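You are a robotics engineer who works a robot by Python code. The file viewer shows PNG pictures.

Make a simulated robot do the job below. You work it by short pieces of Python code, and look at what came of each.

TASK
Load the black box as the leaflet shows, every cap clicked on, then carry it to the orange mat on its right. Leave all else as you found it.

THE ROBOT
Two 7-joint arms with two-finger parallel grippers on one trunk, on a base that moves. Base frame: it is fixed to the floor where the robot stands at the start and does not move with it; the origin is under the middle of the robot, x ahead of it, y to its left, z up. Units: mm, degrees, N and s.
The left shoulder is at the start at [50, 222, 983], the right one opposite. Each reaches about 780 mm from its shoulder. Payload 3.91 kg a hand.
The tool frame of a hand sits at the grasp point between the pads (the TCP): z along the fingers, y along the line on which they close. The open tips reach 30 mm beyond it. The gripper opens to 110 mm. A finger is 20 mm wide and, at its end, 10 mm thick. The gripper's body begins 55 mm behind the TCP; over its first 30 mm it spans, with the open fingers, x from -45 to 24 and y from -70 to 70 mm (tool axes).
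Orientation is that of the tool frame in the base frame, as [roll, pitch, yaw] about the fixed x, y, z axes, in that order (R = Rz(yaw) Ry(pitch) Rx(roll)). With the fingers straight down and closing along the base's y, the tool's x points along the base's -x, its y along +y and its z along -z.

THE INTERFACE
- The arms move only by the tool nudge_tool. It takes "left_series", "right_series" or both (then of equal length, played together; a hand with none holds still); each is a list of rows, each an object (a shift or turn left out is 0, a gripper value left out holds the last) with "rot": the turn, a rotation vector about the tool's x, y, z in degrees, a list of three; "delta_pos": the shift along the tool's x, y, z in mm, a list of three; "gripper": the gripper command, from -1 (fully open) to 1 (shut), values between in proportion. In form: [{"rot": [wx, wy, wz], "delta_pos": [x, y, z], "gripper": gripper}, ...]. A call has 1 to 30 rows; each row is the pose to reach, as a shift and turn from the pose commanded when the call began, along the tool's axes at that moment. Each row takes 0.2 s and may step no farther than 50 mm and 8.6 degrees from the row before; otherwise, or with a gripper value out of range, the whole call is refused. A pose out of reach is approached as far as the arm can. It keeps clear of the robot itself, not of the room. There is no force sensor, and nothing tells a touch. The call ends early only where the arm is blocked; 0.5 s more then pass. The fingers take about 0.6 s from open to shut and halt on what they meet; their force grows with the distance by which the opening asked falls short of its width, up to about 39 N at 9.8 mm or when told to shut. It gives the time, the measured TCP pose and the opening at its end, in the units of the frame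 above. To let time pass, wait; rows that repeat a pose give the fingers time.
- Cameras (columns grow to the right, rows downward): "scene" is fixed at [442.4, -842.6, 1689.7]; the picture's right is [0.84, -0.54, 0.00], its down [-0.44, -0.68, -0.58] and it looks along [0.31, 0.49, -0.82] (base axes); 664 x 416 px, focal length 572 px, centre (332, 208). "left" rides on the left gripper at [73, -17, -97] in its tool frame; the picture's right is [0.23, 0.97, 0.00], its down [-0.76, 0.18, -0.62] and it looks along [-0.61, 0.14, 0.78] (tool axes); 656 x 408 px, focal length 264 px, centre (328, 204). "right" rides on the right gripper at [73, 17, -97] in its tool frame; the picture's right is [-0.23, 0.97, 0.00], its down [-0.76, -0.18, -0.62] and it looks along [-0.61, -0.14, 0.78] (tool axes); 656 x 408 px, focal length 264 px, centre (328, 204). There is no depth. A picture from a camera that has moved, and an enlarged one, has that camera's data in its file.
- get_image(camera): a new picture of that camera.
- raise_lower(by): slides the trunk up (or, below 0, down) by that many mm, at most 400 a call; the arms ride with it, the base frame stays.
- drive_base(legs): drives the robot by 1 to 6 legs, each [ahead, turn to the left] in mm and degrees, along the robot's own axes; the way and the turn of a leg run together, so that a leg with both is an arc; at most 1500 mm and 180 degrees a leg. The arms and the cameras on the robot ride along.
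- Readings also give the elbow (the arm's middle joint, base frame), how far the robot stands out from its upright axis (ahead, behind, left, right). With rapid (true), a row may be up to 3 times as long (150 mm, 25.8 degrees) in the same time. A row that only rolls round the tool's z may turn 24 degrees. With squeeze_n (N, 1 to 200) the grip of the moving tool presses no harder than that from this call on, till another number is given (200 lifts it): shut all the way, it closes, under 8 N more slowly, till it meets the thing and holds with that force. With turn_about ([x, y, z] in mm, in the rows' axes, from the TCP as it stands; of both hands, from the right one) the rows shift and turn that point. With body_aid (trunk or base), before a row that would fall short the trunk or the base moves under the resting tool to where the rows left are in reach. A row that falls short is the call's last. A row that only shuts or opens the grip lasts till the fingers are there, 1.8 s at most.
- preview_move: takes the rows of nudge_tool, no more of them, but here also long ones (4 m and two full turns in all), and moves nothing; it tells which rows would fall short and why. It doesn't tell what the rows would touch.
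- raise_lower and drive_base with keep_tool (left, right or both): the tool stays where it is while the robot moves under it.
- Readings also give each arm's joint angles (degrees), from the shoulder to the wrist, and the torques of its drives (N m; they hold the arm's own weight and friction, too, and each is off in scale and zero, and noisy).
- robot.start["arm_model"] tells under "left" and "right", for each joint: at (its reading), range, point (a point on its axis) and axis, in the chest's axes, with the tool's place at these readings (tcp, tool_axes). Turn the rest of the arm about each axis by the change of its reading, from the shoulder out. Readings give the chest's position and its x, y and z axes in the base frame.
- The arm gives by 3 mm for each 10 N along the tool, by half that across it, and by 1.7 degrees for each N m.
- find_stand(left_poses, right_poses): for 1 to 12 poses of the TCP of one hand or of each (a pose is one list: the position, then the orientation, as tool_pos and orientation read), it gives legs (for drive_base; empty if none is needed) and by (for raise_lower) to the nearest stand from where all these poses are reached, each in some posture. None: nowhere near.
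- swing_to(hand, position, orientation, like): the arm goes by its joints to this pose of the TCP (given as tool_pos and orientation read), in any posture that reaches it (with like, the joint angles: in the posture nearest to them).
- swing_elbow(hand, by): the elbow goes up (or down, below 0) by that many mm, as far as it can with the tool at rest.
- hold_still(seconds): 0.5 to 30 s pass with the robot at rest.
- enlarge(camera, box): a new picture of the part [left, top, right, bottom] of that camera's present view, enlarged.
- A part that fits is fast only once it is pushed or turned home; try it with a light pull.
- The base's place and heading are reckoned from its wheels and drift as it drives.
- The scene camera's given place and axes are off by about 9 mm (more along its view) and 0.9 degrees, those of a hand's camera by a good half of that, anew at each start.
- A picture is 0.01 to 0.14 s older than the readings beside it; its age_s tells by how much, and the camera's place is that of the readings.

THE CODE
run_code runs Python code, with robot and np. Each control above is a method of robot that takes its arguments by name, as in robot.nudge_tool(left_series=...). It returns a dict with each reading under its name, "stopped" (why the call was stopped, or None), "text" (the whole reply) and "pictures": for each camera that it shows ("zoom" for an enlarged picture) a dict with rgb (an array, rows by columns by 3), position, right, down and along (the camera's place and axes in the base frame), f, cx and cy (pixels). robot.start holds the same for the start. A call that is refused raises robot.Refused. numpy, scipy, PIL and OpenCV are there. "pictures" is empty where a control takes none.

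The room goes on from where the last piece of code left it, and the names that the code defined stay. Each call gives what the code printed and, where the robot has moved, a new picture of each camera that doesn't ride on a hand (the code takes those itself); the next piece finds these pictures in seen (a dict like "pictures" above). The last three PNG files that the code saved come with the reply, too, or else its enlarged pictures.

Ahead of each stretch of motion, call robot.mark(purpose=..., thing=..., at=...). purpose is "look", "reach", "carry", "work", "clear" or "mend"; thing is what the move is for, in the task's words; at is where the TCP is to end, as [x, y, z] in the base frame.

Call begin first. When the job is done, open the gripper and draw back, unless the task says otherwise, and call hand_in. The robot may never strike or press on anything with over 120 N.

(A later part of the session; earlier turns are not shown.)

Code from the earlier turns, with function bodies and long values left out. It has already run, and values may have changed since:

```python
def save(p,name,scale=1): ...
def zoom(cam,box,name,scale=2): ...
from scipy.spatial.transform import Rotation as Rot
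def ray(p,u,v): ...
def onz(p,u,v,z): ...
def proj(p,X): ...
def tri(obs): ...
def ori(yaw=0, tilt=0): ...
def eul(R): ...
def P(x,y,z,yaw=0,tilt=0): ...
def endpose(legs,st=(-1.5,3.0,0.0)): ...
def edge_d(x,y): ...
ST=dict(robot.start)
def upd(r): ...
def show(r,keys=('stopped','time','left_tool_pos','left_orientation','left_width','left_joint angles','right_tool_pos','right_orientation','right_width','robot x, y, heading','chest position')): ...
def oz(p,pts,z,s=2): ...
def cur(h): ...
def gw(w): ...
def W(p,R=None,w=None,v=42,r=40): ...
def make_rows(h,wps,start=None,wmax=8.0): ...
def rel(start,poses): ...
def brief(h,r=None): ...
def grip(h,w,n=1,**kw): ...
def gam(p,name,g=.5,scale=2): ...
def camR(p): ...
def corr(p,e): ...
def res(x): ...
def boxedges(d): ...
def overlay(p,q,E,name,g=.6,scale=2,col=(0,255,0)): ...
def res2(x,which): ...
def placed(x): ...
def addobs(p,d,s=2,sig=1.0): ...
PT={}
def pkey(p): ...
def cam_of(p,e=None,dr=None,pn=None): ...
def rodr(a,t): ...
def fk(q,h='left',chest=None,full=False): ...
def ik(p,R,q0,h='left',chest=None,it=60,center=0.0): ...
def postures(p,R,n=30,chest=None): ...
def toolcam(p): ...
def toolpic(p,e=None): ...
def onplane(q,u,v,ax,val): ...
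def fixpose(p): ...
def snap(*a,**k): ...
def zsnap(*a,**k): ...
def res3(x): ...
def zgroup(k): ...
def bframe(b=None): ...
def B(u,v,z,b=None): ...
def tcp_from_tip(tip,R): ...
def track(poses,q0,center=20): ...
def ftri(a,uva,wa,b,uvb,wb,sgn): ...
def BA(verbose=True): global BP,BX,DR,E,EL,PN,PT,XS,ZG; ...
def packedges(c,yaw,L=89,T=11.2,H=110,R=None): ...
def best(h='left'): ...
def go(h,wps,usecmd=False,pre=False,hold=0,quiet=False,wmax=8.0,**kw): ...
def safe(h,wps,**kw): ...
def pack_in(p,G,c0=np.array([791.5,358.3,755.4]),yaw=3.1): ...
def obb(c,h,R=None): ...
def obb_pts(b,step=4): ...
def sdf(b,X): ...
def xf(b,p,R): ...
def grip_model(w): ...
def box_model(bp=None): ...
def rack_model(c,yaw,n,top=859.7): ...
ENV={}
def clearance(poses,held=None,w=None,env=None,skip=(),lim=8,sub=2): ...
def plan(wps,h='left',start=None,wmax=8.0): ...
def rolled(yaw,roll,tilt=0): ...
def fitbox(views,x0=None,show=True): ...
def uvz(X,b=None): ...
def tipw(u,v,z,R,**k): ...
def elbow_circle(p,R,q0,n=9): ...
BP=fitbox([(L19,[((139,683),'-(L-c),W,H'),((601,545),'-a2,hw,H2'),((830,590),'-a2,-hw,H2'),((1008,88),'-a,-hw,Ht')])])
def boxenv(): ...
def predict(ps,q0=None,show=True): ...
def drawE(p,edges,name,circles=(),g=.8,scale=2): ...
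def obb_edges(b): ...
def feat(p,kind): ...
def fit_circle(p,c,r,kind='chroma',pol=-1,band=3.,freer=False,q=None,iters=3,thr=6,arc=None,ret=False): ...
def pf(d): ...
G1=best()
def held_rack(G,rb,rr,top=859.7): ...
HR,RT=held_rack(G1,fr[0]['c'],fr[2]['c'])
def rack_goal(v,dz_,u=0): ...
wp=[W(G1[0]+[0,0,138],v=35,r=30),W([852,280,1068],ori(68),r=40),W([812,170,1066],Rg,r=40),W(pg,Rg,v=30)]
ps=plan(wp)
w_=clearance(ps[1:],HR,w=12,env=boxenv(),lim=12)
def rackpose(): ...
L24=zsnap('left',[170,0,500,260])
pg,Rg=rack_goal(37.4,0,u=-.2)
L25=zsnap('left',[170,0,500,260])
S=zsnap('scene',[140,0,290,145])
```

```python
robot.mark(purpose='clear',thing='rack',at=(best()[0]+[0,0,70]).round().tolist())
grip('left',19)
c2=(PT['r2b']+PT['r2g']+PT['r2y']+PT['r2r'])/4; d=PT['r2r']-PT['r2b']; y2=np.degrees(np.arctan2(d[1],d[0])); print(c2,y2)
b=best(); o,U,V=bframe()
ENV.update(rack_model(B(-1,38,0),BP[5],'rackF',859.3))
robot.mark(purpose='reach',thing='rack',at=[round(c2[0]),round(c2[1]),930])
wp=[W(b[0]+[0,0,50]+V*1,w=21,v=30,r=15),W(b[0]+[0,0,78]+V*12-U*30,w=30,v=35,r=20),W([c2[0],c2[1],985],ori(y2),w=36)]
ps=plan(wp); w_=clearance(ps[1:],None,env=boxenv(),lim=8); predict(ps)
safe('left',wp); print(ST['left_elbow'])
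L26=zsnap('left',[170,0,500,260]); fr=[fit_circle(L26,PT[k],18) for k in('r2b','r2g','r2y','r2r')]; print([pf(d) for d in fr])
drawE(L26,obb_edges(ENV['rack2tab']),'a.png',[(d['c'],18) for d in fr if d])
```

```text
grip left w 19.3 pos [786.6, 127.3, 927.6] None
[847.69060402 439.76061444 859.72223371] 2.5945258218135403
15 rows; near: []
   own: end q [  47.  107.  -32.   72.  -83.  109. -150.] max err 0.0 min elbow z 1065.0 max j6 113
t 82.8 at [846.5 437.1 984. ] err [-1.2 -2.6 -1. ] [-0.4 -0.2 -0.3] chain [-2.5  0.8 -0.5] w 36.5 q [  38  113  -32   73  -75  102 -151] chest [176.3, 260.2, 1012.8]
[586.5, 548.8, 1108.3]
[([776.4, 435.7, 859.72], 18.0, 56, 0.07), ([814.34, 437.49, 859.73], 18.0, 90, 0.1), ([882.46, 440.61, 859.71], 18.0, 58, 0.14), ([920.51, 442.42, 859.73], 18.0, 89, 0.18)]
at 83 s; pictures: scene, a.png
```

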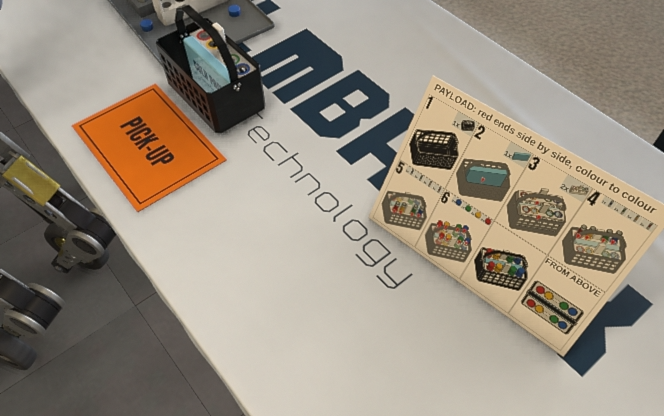

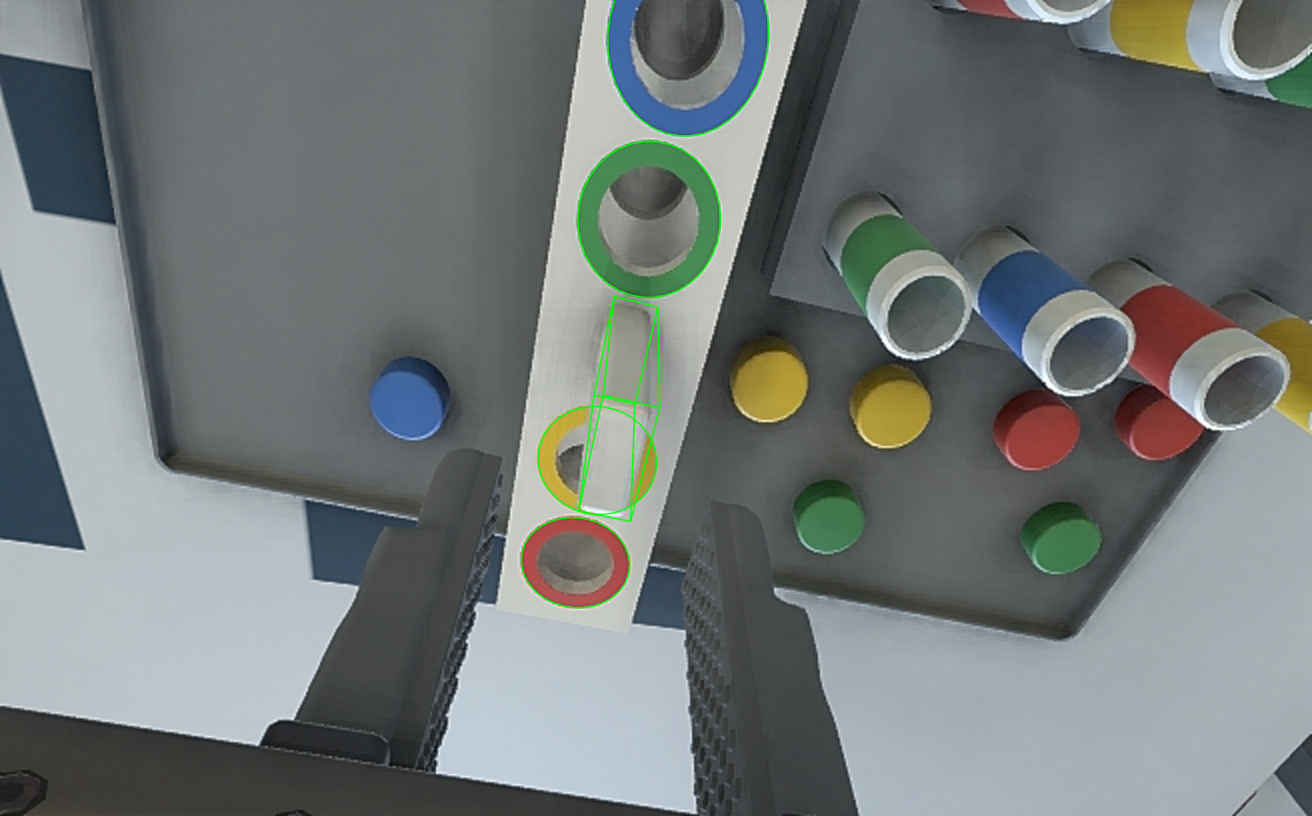

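```python
L26w=zsnap('left',[330,70,520,200])
cc=np.mean([d['c'] for d in fr],0)
safe('left',[W([cc[0],cc[1],930],ori(y2),w=28,v=24)])
L27=zsnap('left',[170,0,500,260]); fr=[fit_circle(L27,PT[k],18) for k in('r2b','r2g','r2r')]; print([pf(d) for d in fr])
assert all(d and d['n']>20 for d in fr)
grip('left',0)
G1=best(); L28=zsnap('left',[170,0,500,260])
fr=[fit_circle(L28,PT[k],18) for k in('r2b','r2g','r2r')]; print([pf(d) for d in fr])
HR,RT=held_rack(G1,fr[0]['c'],fr[2]['c']); print(RT[0],RT[1].as_euler('xyz',degrees=True))
for k in('rack2','rack2base','rack2tab'): ENV.pop(k)
pg,Rg=rack_goal(-37.7,130)
wp=[W(G1[0]+[0,0,136],v=35,r=30),W([715,345,1066],ori(72),r=50),W(B(-70,-50,1064),Rg,r=40),W(pg,Rg,v=30)]
ps=plan(wp); clearance(ps[1:],HR,w=12,env=boxenv(),lim=12); predict(ps); go('left',wp,pre=True)
```

```text
t 84.0 at [848.  440.5 929.7] err [-0.4  1.5 -0.3] [-0.   0.2  0.3] chain [-2.9  2.  -0.8] w 27.5 q [  43  113  -45   77  -74   94 -150] chest [176.3, 260.2, 1012.8]
[([776.23, 435.81, 859.72], 18.0, 55, 0.07), ([814.06, 437.58, 859.73], 18.0, 90, 0.1), ([919.51, 442.48, 859.73], 18.0, 59, 0.14)]
grip left w 11.2 pos [848.4, 440.8, 929.8] None
[([776.9, 436.64, 859.72], 18.0, 56, 0.06), ([814.74, 438.49, 859.73], 18.0, 90, 0.09), ([920.2, 443.59, 859.73], 18.0, 28, 0.16)]
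[-0.01844605 -0.26687011 70.62239147] [ 179.97048889    0.23851988 -179.84506648]
19 rows; near: [((4.5, 18), ('R', 'handle1')), ((4.5, 18), ('R', 'handle2')), ((4.5, 18), ('R', 'handle3')), ((4.5, 18), ('R', 'handle4')), ((4.5, 18), ('R', 'handle5')), ((5.4, 18), ('R', 'handle0')), ((5.4, 18), ('R', 'handle6')), ((8.7, 18), ('Rbase', 'handle1')), ((8.7, 18), ('Rbase', 'handle5')), ((8.9, 14), ('Rbase', 'handle0')), ((9.0, 18), ('Rbase', 'ch-1-1')), ((9.0, 18), ('Rbase', 'handle6')), ((9.1, 18), ('Rbase', 'end-1')), ((9.7, 18), ('Rbase', 'ch1-1'))]
   own: end q [-16. 145.  15.  84. -37.  87. -20.] max err 0.0 min elbow z 1100.0 max j6 114
20 rows; every row is in reach
at 85 s; pictures: scene, 291_zoom.png, 297_zoom.png, 300_zoom.png
```

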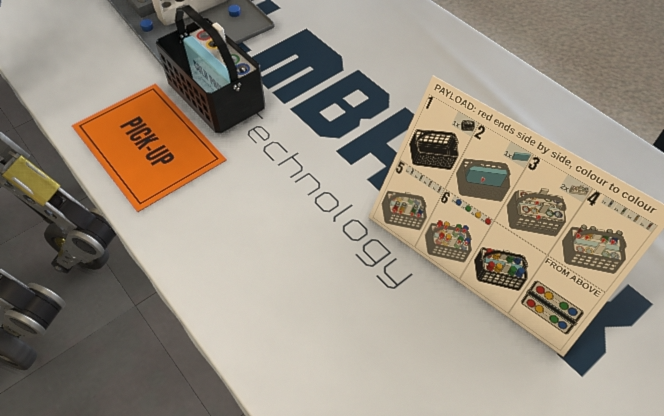

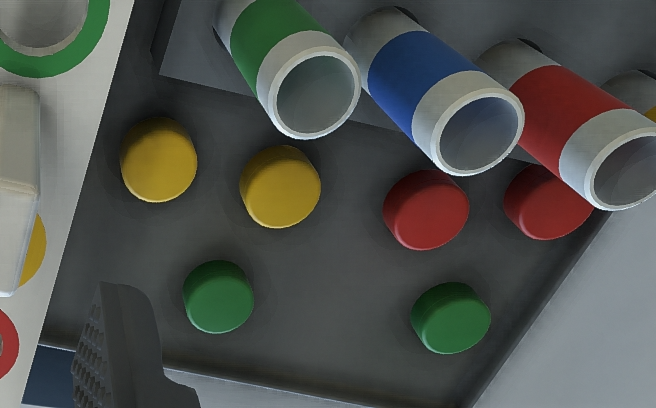

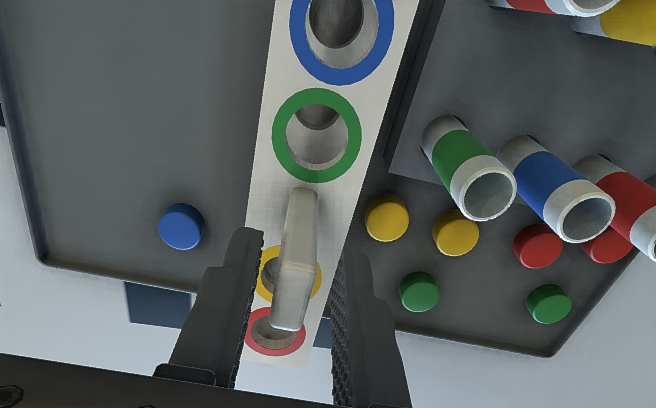

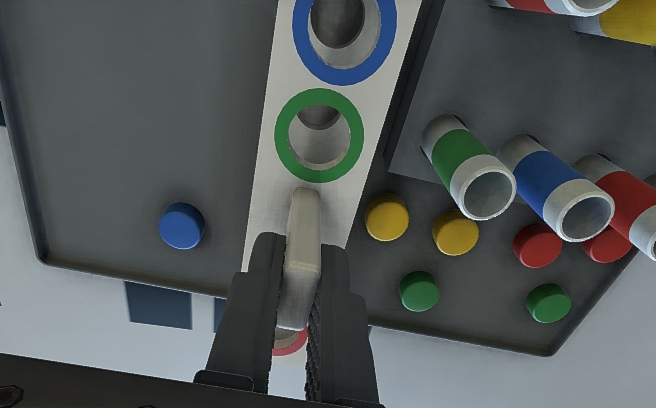

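```python
robot.mark(purpose='carry',thing='rack',at=rack_goal(-37.7,0)[0].round().tolist())
go('left',wp); print(ST['left_elbow'],rackpose())
L29=zsnap('left',[150,0,480,260]); drawE(L29,placed(BP),'a.png',g=.6); S=zsnap('scene',[140,0,290,145]); gam(S,'s.png',.7)
```

```text
t 89.0 at [ 710.   115.4 1056.5] err [-2.2 -2.2 -2.1] [ 0.2 -0.2 -0.4] chain [-2.6 -0.3 -0.4] w 11.3 q [-20 137  27  85 -47  93 -13] chest [176.3, 260.3, 1012.9]
[603.5, 382.8, 1214.7] ('step corners', [[-96.2, -62.5, 901.2], [-95.8, -15.1, 901.3], [98.4, -64.0, 900.4], [98.8, -16.6, 900.6]])
at 89 s; pictures: scene, a.png, s.png
```

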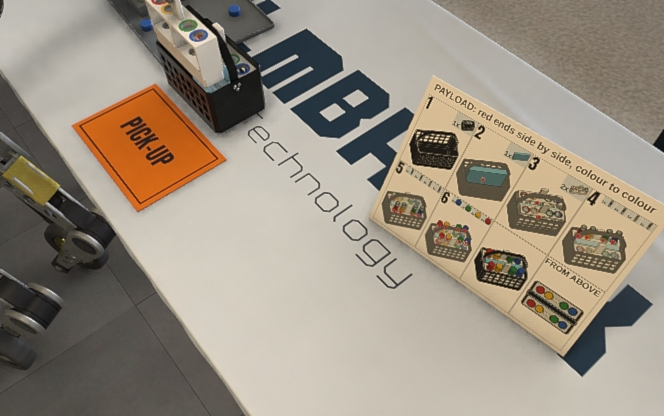

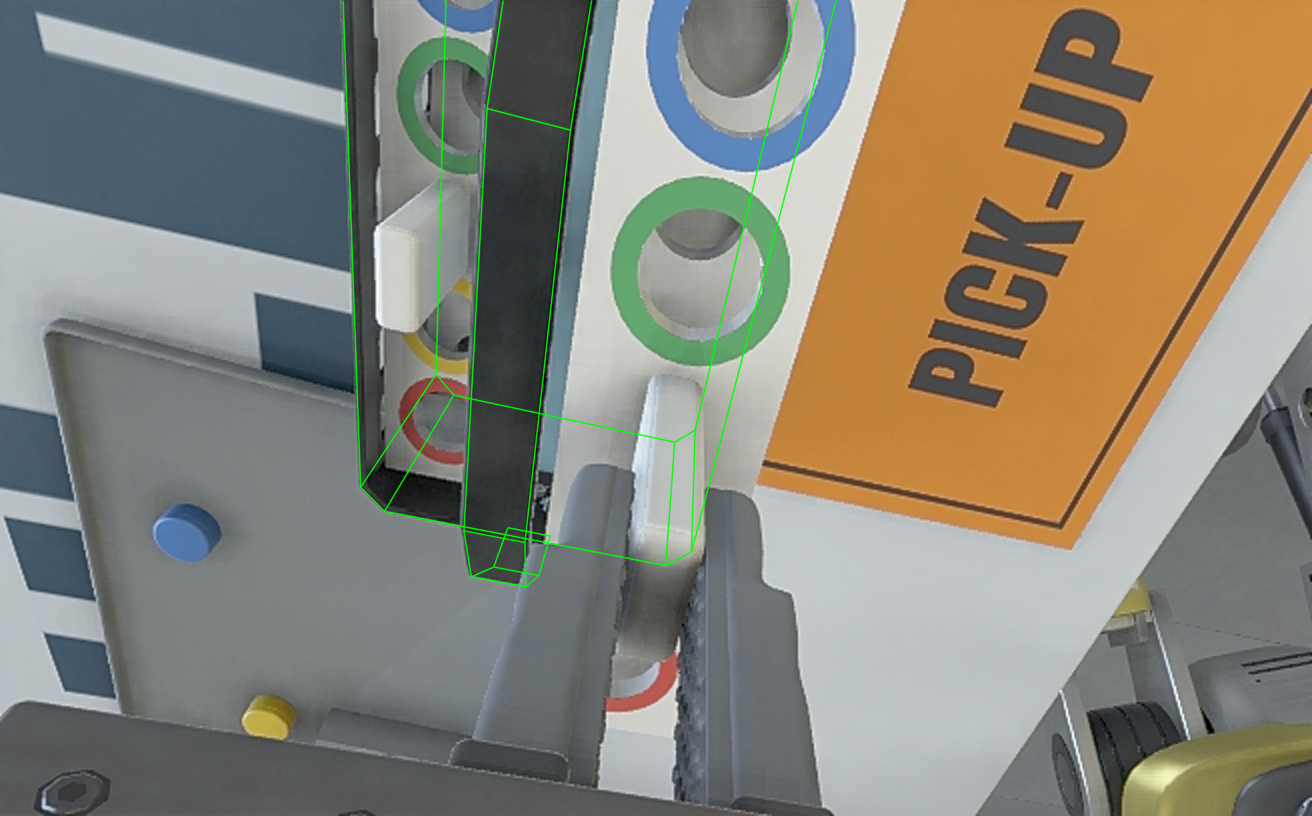

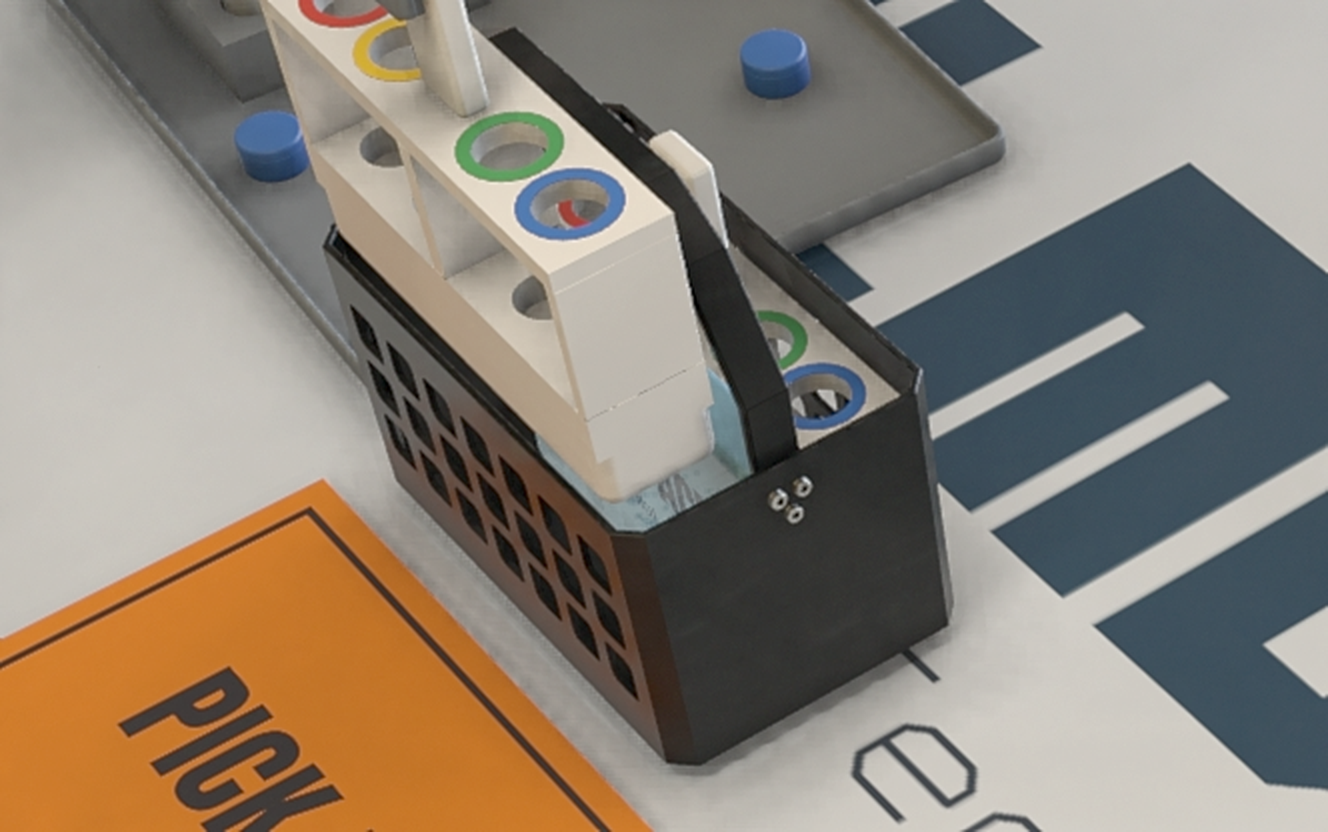

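```python
q=cam_of(L25); print('pack near edge',[uvz(onz(q,u/2,v/2,863)).tolist() for u,v in ((1006,2),(870,345),(740,665))])
print('far rack',[(lambda d:d and uvz(d['c']).tolist())(fit_circle(L29,B(u,38,859.3),18)) for u in(34,-72)])
pg,Rg=rack_goal(-37.9,109,u=.3)
go('left',[W(pg+[0,0,10],Rg,v=12,r=4),W(pg,Rg,v=10)])
print(rackpose())
L30=zsnap('left',[150,0,480,260]); drawE(L30,placed(BP),'a.png',g=.6); S=zsnap('scene',[170,45,260,115]); gam(S,'s.png',.7)
```

```text
pack near edge [[88.9, -8.7, 863.0], [31.4, -10.0, 863.0], [-58.6, -11.1, 863.0]]
far rack [[32.7, 37.7, 859.3], [-73.1, 37.3, 859.3]]
t 89.7 at [ 713.   120.7 1039.3] err [1.  3.4 1.7] [-0.2  0.1  0.1] chain [-1.6  3.1  1.3] w 11.3 q [-20 135  26  88 -48  91 -12] chest [176.4, 260.2, 1013.0]
('step corners', [[-99.7, -60.7, 883.5], [-99.8, -13.3, 883.4], [94.9, -60.4, 884.1], [94.8, -13.0, 884.0]])
at 90 s; pictures: scene, a.png, s.png
```

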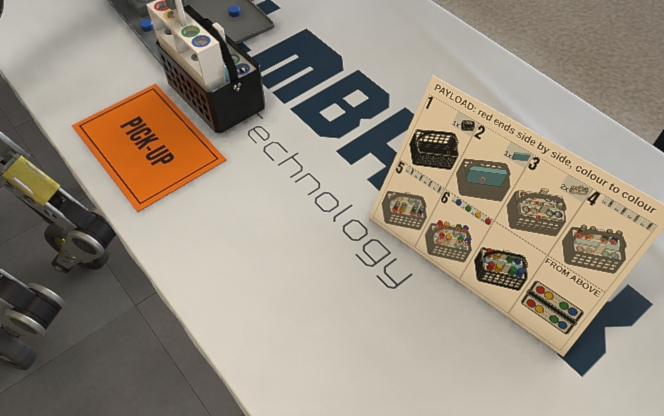

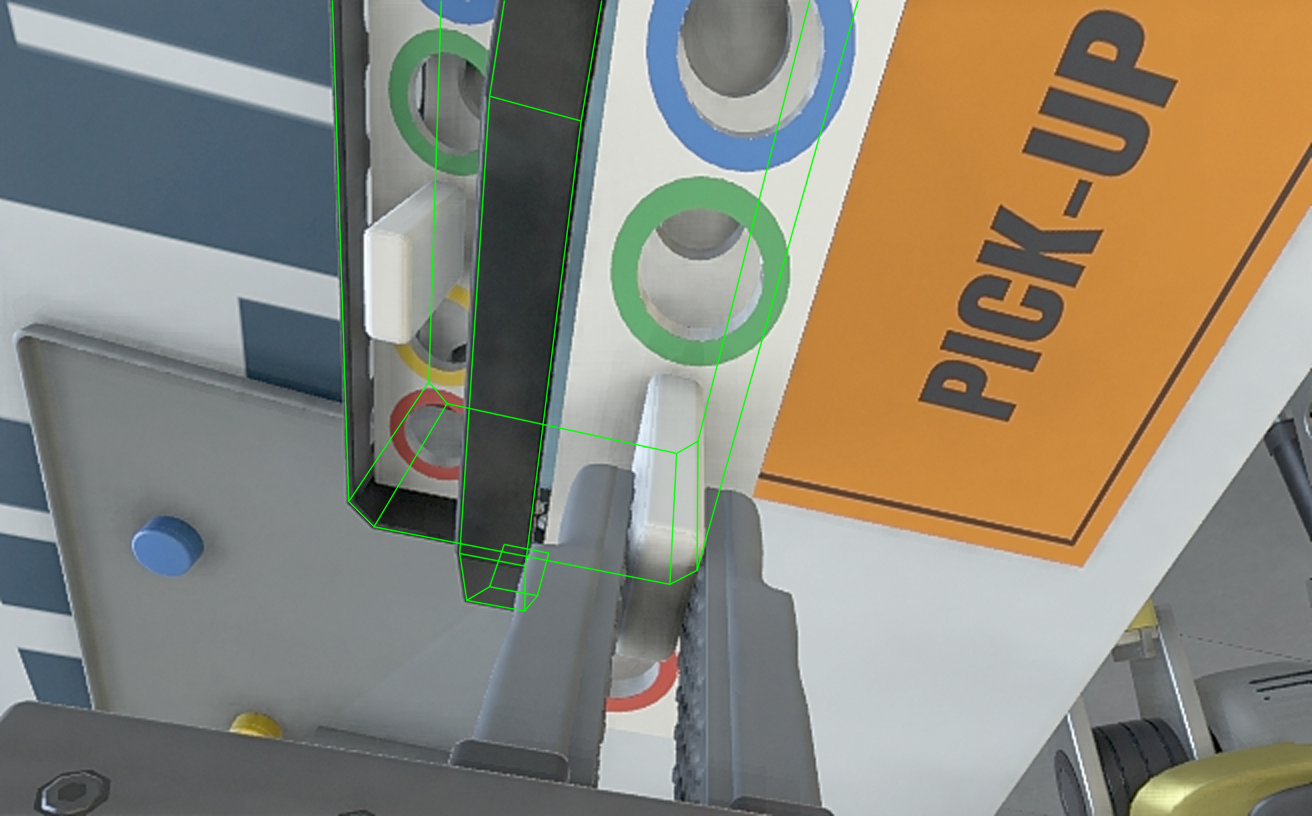

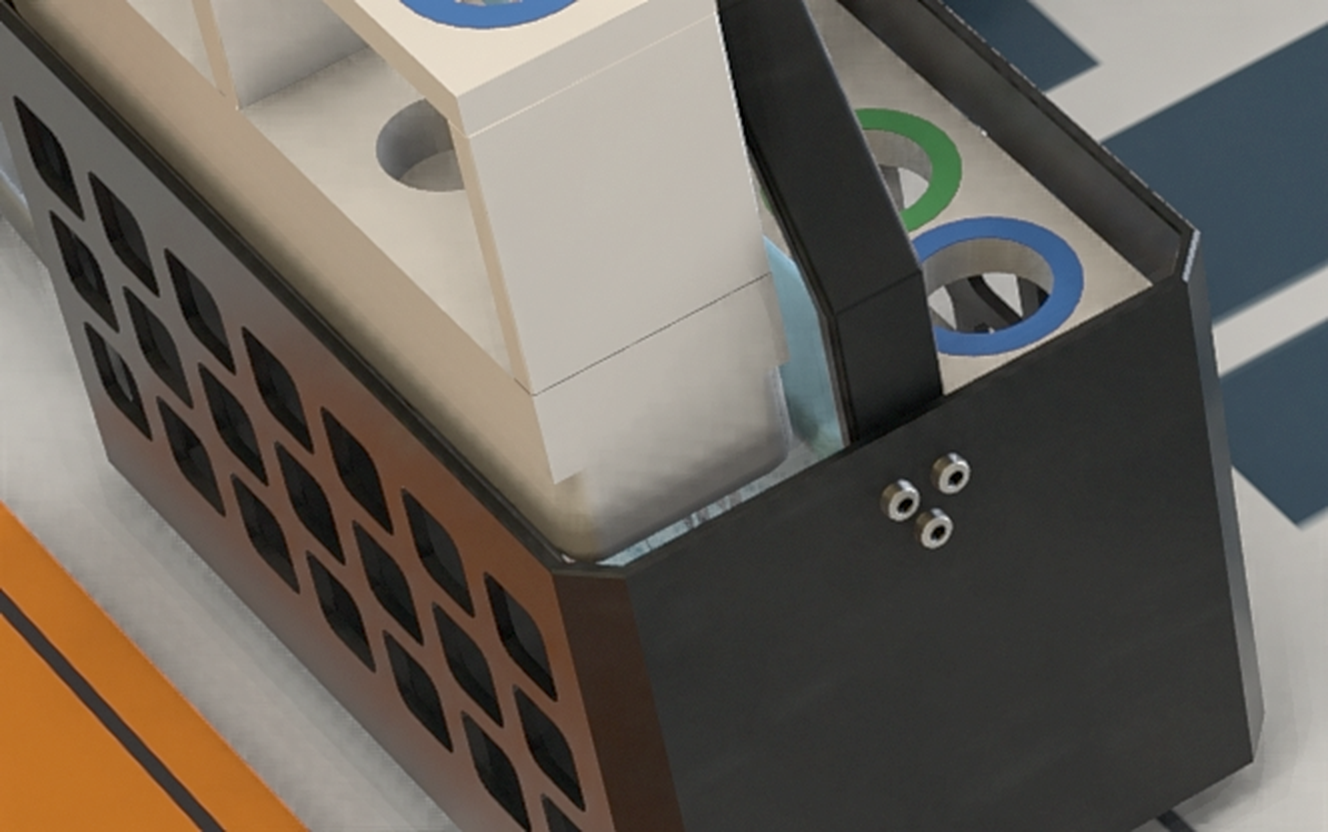

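```python
pg,Rg=rack_goal(-37.5,0,u=-.4)
go('left',[W(pg+[0,0,103],Rg,v=6,r=0),W(pg+[0,0,85],Rg,v=8,r=0),W(pg+[0,0,14],Rg,v=20,r=0),W(pg+[0,0,0],Rg,v=7)])
print(rackpose(),ST['left_joint torques'])
L31=zsnap('left',[130,0,460,260]); drawE(L31,placed(BP),'a.png',g=.6); S=zsnap('scene',[140,0,290,145]); gam(S,'s.png',.7)
```

```text
t 92.3 at [712.5 118.4 930.5] err [0.2 0.4 1.9] [ 0.1 -0.2  0.2] chain [-1.6  3.1  3.2] w 11.3 q [-26 129  22  99 -56  76  -7] chest [176.8, 260.8, 1012.7]
('step corners', [[-98.1, -60.8, 774.9], [-98.3, -13.4, 775.1], [96.5, -60.3, 774.7], [96.3, -12.9, 774.9]]) [7.94, 7.04, 4.54, -2.48, 0.03, -0.2, 0.13]
at 92 s; pictures: scene, a.png, s.png
```

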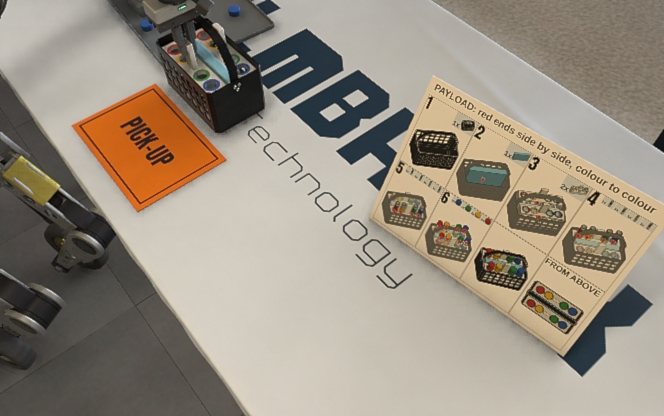

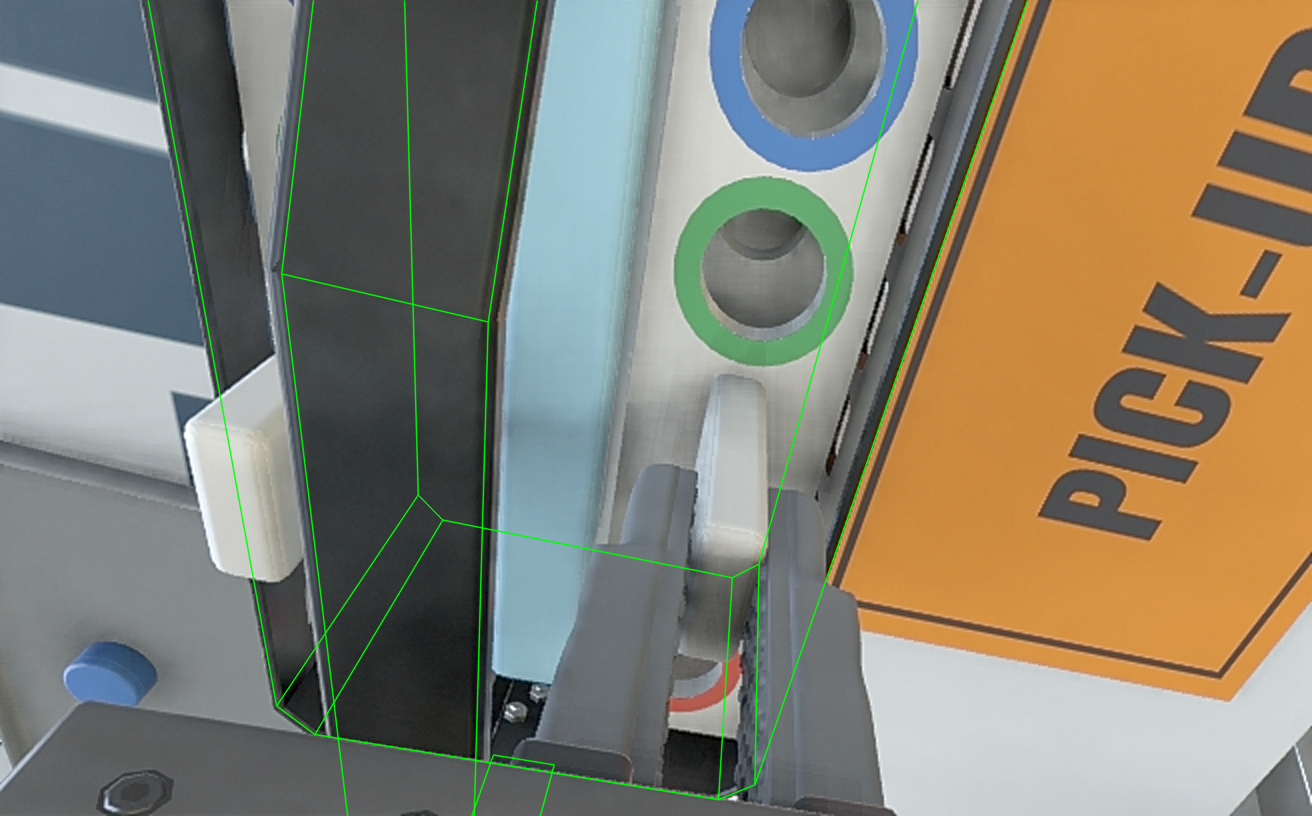

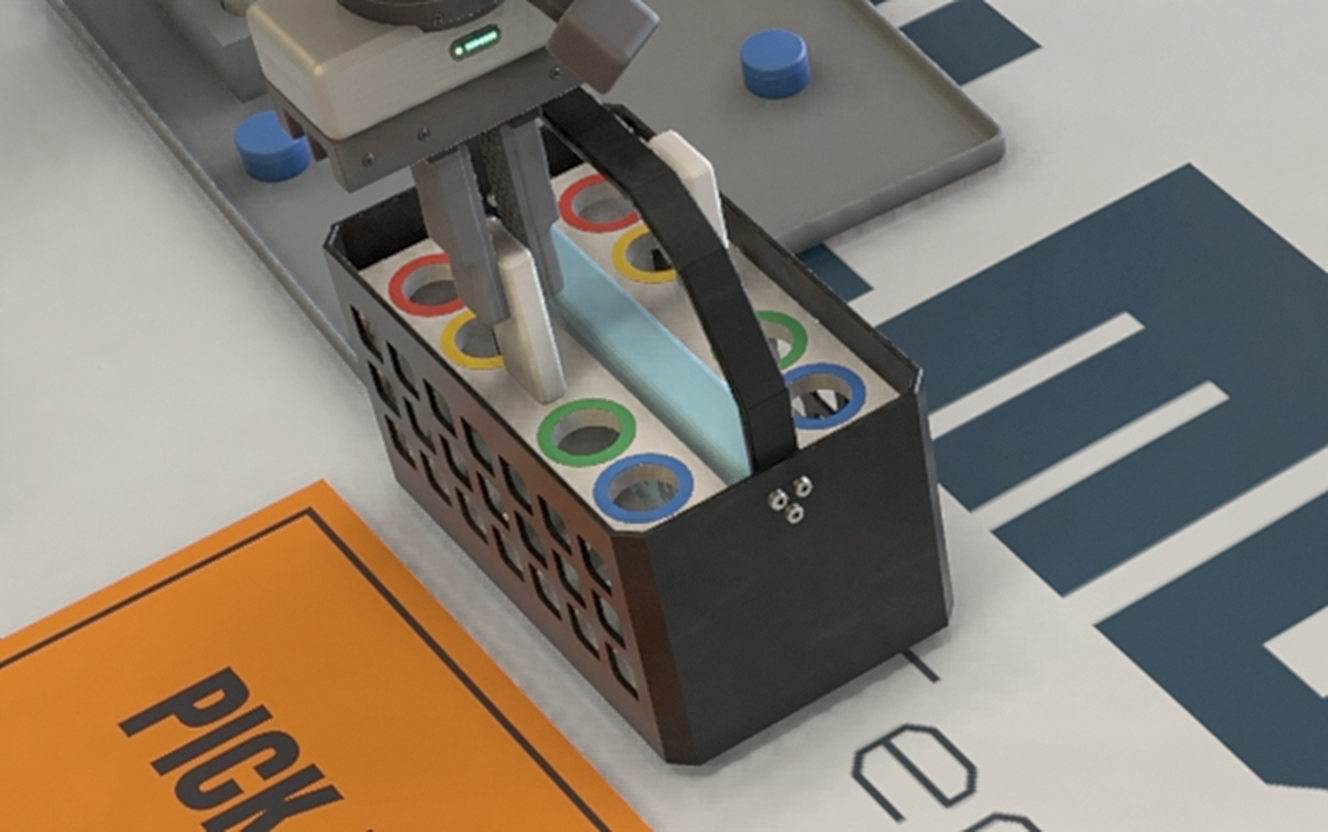

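```python
robot.mark(purpose='clear',thing='rack',at=(best()[0]+[0,0,70]).round().tolist())
grip('left',18)
Lh=zsnap('left',[290,0,400,75]); gam(Lh,'a.png',1.0)
RN=[fit_circle(Lh,B(72,-37,859.8),18),fit_circle(L31,B(34,-37,859.8),18)]; print([pf(d) for d in RN],[uvz(d['c']) for d in RN])
for z in (790,795,800): print(z,pf(fit_circle(Lh,[*RN[0]['c'][:2],z],12.6,kind='lum',pol=1,freer=True,arc=(20,170),thr=3)))
for k in ('t4','t5'):
    print(k,pf(fit_circle(L26w,PT[k],11.8,kind='lum',pol=-1,freer=True,band=1.5)),pf(fit_circle(L26w,PT[k],9.6,kind='lum',pol=1,freer=True,band=2)))
save(L26w,'b.png',2)
Sc=zsnap('scene',[135,10,165,40]); save(Sc,'c.png',2)
```

```text
grip left w 18.4 pos [711.7, 117.7, 927.4] None
[([722.87, 46.2, 859.8], 18.0, 55, 0.06), ([716.83, 84.71, 859.8], 18.0, 90, 0.08)] [array([ 71.9, -35.1, 859.8]), array([ 32.9, -36.9, 859.8])]
790 ([722.85, 47.16, 790.0], 12.34, 49, 0.16)
795 ([723.01, 46.94, 795.0], 12.11, 50, 0.17)
800 ([723.21, 46.77, 800.0], 11.83, 54, 0.18)
t4 ([814.54, 512.39, 865.95], 12.03, 49, 0.11) ([814.81, 512.92, 865.95], 9.89, 90, 0.05)
t5 ([812.17, 559.02, 866.02], 11.97, 58, 0.07) ([812.38, 559.69, 866.02], 9.88, 89, 0.05)
at 93 s; pictures: scene, a.png, b.png, c.png
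```

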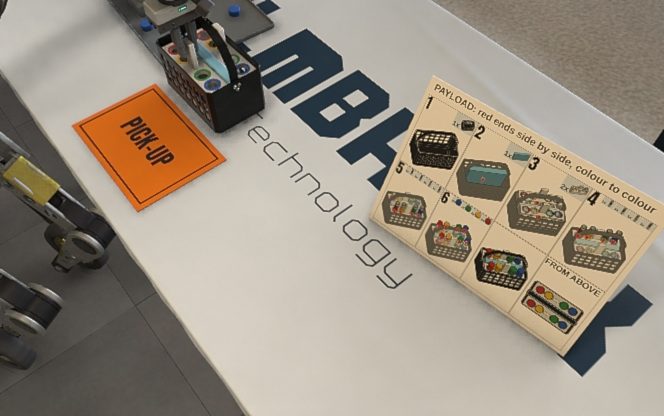

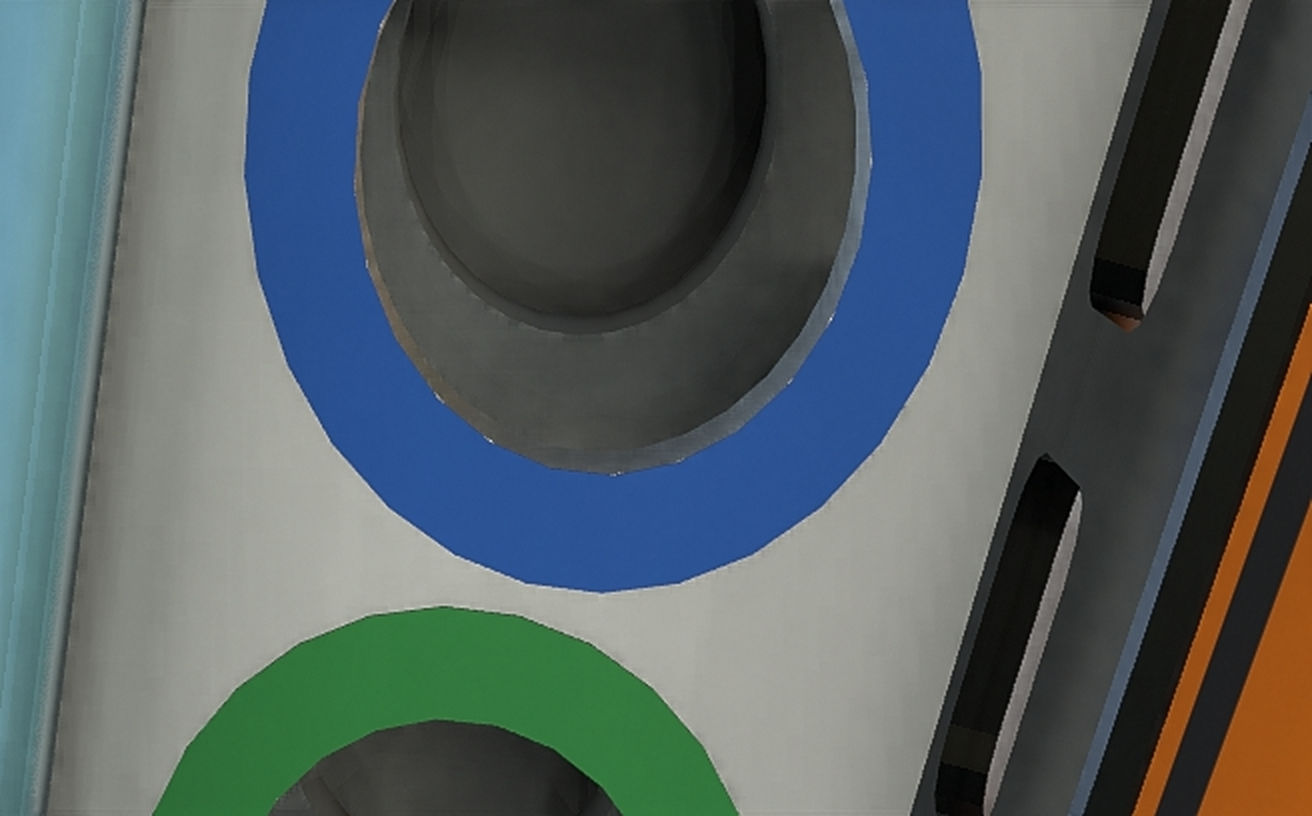

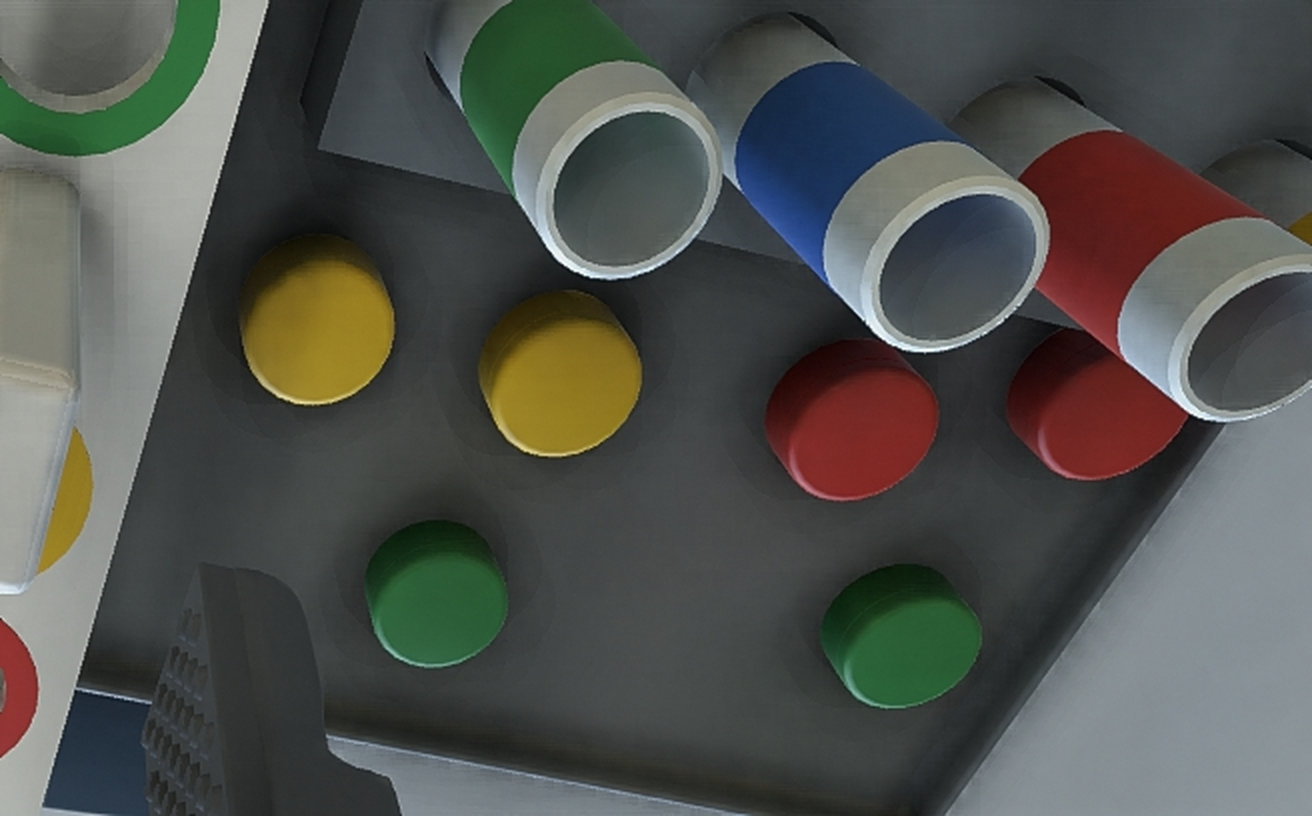

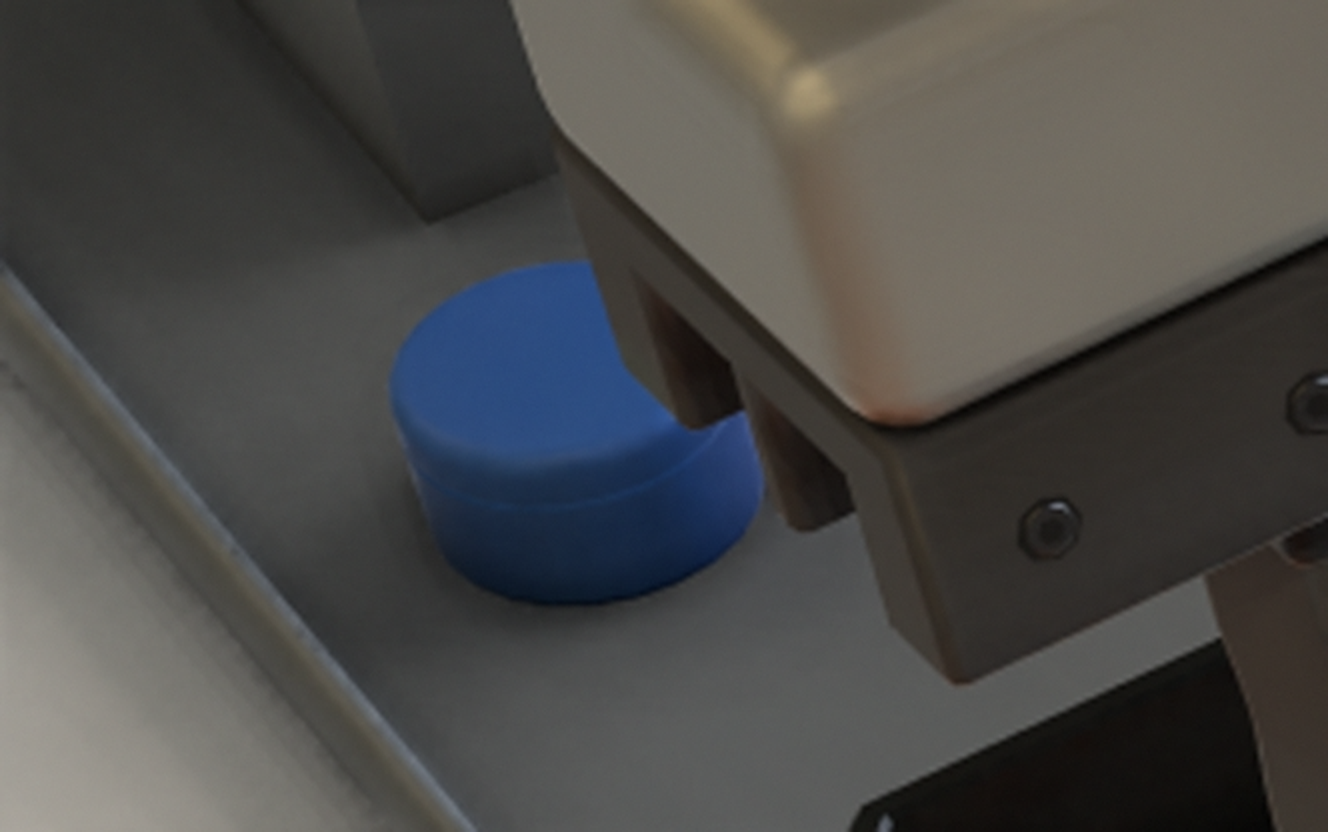

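```python
for k in list(ENV):
    if k.startswith('rackF'): ENV.pop(k)
HU=dict(red=-72,yellow=-34,green=34,blue=72); RV=dict(F=37.5,N=-36.6); RU=dict(F=-1.1,N=-.6)
def hole(r,c,z=859.6): return B(HU[c]+RU[r],RV[r],z)
def fullenv(capped=True,top=889,skip=None):
    e=dict(box_model()); Rz=Rot.from_euler('z',BP[5],degrees=True)
    e['packin']=obb(B(2,1,809.5),[89,12,55],Rz)
    for r in 'FN':
        e.update(rack_model(B(RU[r],RV[r],0),BP[5],'rack'+r,859.6))
        for c in HU:
            if (r,c)==skip: continue
            for a in (0,30,60):   # a cylinder as three turned slabs
                e[f'tube{r}{c}{a}']=obb(hole(r,c,(top+860)/2),[14.3*.966 if capped else 11.6,3.8,(top-860)/2],Rot.from_euler('z',a,degrees=True))
                e[f'tube{r}{c}{a+90}']=obb(hole(r,c,(top+860)/2),[14.3*.966 if capped else 11.6,3.8,(top-860)/2],Rot.from_euler('z',a+90,degrees=True))
    return e
def handR(r,c,beta,tau):
    su=np.sign(HU[c]); sv=np.sign(RV[r]); o,U,V=bframe()
    l=U*su*np.cos(np.radians(beta))+V*sv*np.sin(np.radians(beta)); hd=np.degrees(np.arctan2(l[1],l[0]))
    return (ori(hd%360,-tau),hd%360,-tau) if su<0 else (ori((hd+180)%360,tau),(hd+180)%360,tau)
GP={}
def mind(p,R,w,env):
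    if w not in GP: GP[w]={k:obb_pts(b_,2.5) for k,b_ in grip_model(w).items()}
    best_=(99,'')
    for k,b_ in grip_model(w).items():
        cw=p+R.apply(b_[0]); X=None
        for n,o_ in env.items():
            if sdf(o_,cw[None])[0]>np.linalg.norm(b_[1])+8: continue
            if X is None: X=R.apply(GP[w][k])+p
            d=sdf(o_,X).min()
            if d<best_[0]: best_=(round(float(d),1),k+'/'+n)
    return best_
for c in ('yellow','red','green'):
    env=fullenv(skip=('F',c)); print(c)
    for tau in (0,8,14,20):
        row=[]
        for beta in (30,38,45,55,65,75):
            R=handR('F',c,beta,tau)[0]
            row.append((beta,)+min(mind(tcp_from_tip(hole('F',c,z),R),R,33,env) for z in(883,895,915,935)))
        print('  ',tau,row)
```

```text
yellow
   0 [(30, -2.6, 'car+/handle3'), (38, -2.6, 'car+/handle3'), (45, -2.1, 'car+/handle3'), (55, -1.9, 'tip-/rackFtab'), (65, -5.1, 'tip-/rackFtab'), (75, -5.7, 'fin-/rackFtab')]
   8 [(30, -1.4, 'fin+/handle3'), (38, 0.5, 'fin+/handle3'), (45, 1.0, 'tip-/rackFtab'), (55, -1.9, 'tip-/rackFtab'), (65, -5.1, 'tip-/rackFtab'), (75, -6.0, 'tip-/rackFtab')]
   14 [(30, 0.5, 'fin+/handle3'), (38, 1.9, 'fin+/handle3'), (45, 1.1, 'tip-/rackFtab'), (55, -2.0, 'tip+/tubeFred60'), (65, -5.0, 'tip-/rackFtab'), (75, -6.0, 'tip-/rackFtab')]
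   20 [(30, 1.6, 'fin+/handle3'), (38, 2.7, 'tip-/rackFtab'), (45, 0.7, 'tip+/tubeFred60'), (55, -2.3, 'tip+/tubeFred60'), (65, -4.8, 'tip-/rackFtab'), (75, -6.0, 'tip-/rackFtab')]
red
   0 [(30, -2.3, 'fin+/handle1'), (38, -2.1, 'fin+/handle1'), (45, -1.5, 'fin+/handle1'), (55, -1.1, 'tip-/tubeFyellow60'), (65, -2.9, 'tip-/tubeFyellow90'), (75, -2.4, 'tip-/tubeFyellow90')]
   8 [(30, -1.9, 'fin+/handle1'), (38, -0.7, 'fin+/handle1'), (45, 1.2, 'fin+/handle1'), (55, -1.0, 'tip-/tubeFyellow60'), (65, -2.8, 'tip-/tubeFyellow90'), (75, -2.3, 'tip-/tubeFyellow90')]
   14 [(30, -0.7, 'fin+/handle1'), (38, 1.1, 'fin+/handle1'), (45, 2.6, 'tip+/handle1'), (55, -0.8, 'tip-/tubeFyellow60'), (65, -2.6, 'tip-/tubeFyellow90'), (75, -2.4, 'tip-/tubeFyellow90')]
   20 [(30, 0.5, 'fin+/handle1'), (38, 1.5, 'tip+/handle1'), (45, 3.1, 'tip+/handle1'), (55, -0.5, 'tip-/tubeFyellow60'), (65, -2.3, 'tip-/tubeFyellow90'), (75, -2.6, 'tip-/tubeFyellow90')]
green
   0 [(30, -2.6, 'car+/handle3'), (38, -2.6, 'car+/handle3'), (45, -2.6, 'car+/handle3'), (55, -1.9, 'tip-/rackFtab'), (65, -5.1, 'tip-/rackFtab'), (75, -5.7, 'fin-/rackFtab')]
   8 [(30, -1.4, 'fin+/handle3'), (38, 0.5, 'fin+/handle3'), (45, 1.0, 'tip-/rackFtab'), (55, -1.9, 'tip-/rackFtab'), (65, -5.1, 'tip-/rackFtab'), (75, -6.0, 'tip-/rackFtab')]
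   14 [(30, 0.5, 'fin+/handle3'), (38, 1.7, 'fin+/handle3'), (45, 1.1, 'tip+/tubeFblue150'), (55, -2.1, 'tip+/tubeFblue120'), (65, -5.0, 'tip-/rackFtab'), (75, -6.0, 'tip-/rackFtab')]
   20 [(30, 1.6, 'fin+/handle3'), (38, 2.7, 'tip+/tubeFblue150'), (45, 0.6, 'tip+/tubeFblue150'), (55, -2.3, 'tip+/tubeFblue120'), (65, -4.8, 'tip-/rackFtab'), (75, -6.0, 'tip-/rackFtab')]
at 93 s; pictures: none, as the robot has not moved
```

```python
def handR(r,c,beta,tau,su=None):
    su=np.sign(HU[c]) if su is None else su; sv=np.sign(RV[r]); o,U,V=bframe()
    l=U*su*np.cos(np.radians(beta))+V*sv*np.sin(np.radians(beta)); hd=np.degrees(np.arctan2(l[1],l[0]))
    return (ori(hd%360,-tau),hd%360,-tau) if su<0 else (ori((hd+180)%360,tau),(hd+180)%360,tau)
CH={}
for r in 'FN':
    for c in HU:
        env=fullenv(skip=(r,c))
        for su,beta,tau in ([(-1,44,15)] if c=='red' else [(-1,41,17)] if c=='yellow' else [(1,41,17),(1,42,13)] if c=='green' else [(1,44,15),(-1,44,15),(-1,46,11)]):
            R,yw,tl=handR(r,c,beta,tau,su)
            cl=min(mind(tcp_from_tip(hole(r,c,z),R),R,33,env) for z in(883,895,915,935))
            out=[]
            for z in (882,990):
                qq,e=ik(tcp_from_tip(hole(r,c,z),R),R,[-26,129,22,99,-56,76,-7+yw-96],center=20,it=100); out.append((qq.round().astype(int).tolist(),round(float(e),1)))
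            print(r,c,su,beta,tau,'yaw',round(yw),'tilt',tl,cl,out)
```

```text
F red -1 44 15 yaw 52 tilt -15 (2.4, 'tip+/handle1') [([-10, 111, 4, 89, -54, 79, -74], 0.0), ([-8, 123, 7, 79, -43, 91, -77], 0.0)]
F yellow -1 41 17 yaw 55 tilt -17 (2.0, 'tip-/rackFtab') [([-23, 115, 14, 85, -50, 76, -71], 0.0), ([-18, 124, 17, 75, -42, 89, -73], 0.0)]
F green 1 41 17 yaw 137 tilt 17 (2.0, 'tip-/rackFtab') [([-58, 143, 31, 52, -44, 97, 9], 0.0), ([-55, 147, 41, 36, -50, 115, 6], 0.9)]
F green 1 42 13 yaw 138 tilt 13 (1.7, 'tip-/rackFtab') [([-54, 140, 31, 58, -46, 92, 13], 0.0), ([-50, 145, 34, 44, -45, 108, 9], 0.0)]
F blue 1 44 15 yaw 140 tilt 15 (2.4, 'tip+/handle5') [([-65, 147, 40, 41, -46, 100, 12], 0.0), ([-61, 147, 60, 33, -63, 115, 13], 12.6)]
F blue -1 44 15 yaw 52 tilt -15 (1.6, 'tip+/tubeFgreen60') [([-48, 133, 29, 66, -39, 74, -75], 0.0), ([-44, 137, 37, 54, -40, 91, -74], 0.0)]
F blue -1 46 11 yaw 50 tilt -11 (1.2, 'tip+/tubeFgreen60') [([-49, 134, 31, 66, -43, 76, -74], 0.0), ([-45, 138, 38, 54, -43, 93, -75], 0.0)]
N red -1 44 15 yaw 140 tilt -15 (1.5, 'tip-/handle1') [([13, 113, -9, 124, -79, 71, 46], 0.0), ([13, 121, 5, 114, -63, 82, 39], 0.0)]
N yellow -1 41 17 yaw 137 tilt -17 (2.0, 'tip+/rackNtab') [([-3, 114, 6, 121, -80, 68, 47], 0.0), ([1, 121, 16, 111, -65, 80, 39], 0.0)]
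N green 1 41 17 yaw 55 tilt 17 (2.0, 'tip+/rackNtab') [([-46, 138, 39, 92, -68, 87, -37], 0.0), ([-37, 142, 42, 82, -62, 101, -44], 0.0)]
N green 1 42 13 yaw 54 tilt 13 (1.7, 'tip+/rackNtab') [([-44, 136, 37, 93, -67, 84, -40], 0.0), ([-36, 140, 41, 82, -60, 98, -46], 0.0)]
N blue 1 44 15 yaw 52 tilt 15 (1.5, 'tip-/handle5') [([-51, 142, 43, 84, -67, 87, -42], 0.0), ([-44, 145, 48, 73, -63, 101, -49], 0.0)]
N blue -1 44 15 yaw 140 tilt -15 (1.5, 'tip-/tubeNgreen150') [([-38, 129, 35, 102, -74, 65, 52], 0.0), ([-31, 132, 43, 92, -66, 81, 45], 0.0)]
N blue -1 46 11 yaw 142 tilt -11 (0.9, 'tip-/tubeNgreen150') [([-40, 131, 36, 98, -69, 69, 50], 0.0), ([-34, 134, 44, 88, -63, 84, 45], 0.0)]
at 93 s; pictures: none, as the robot has not moved
```

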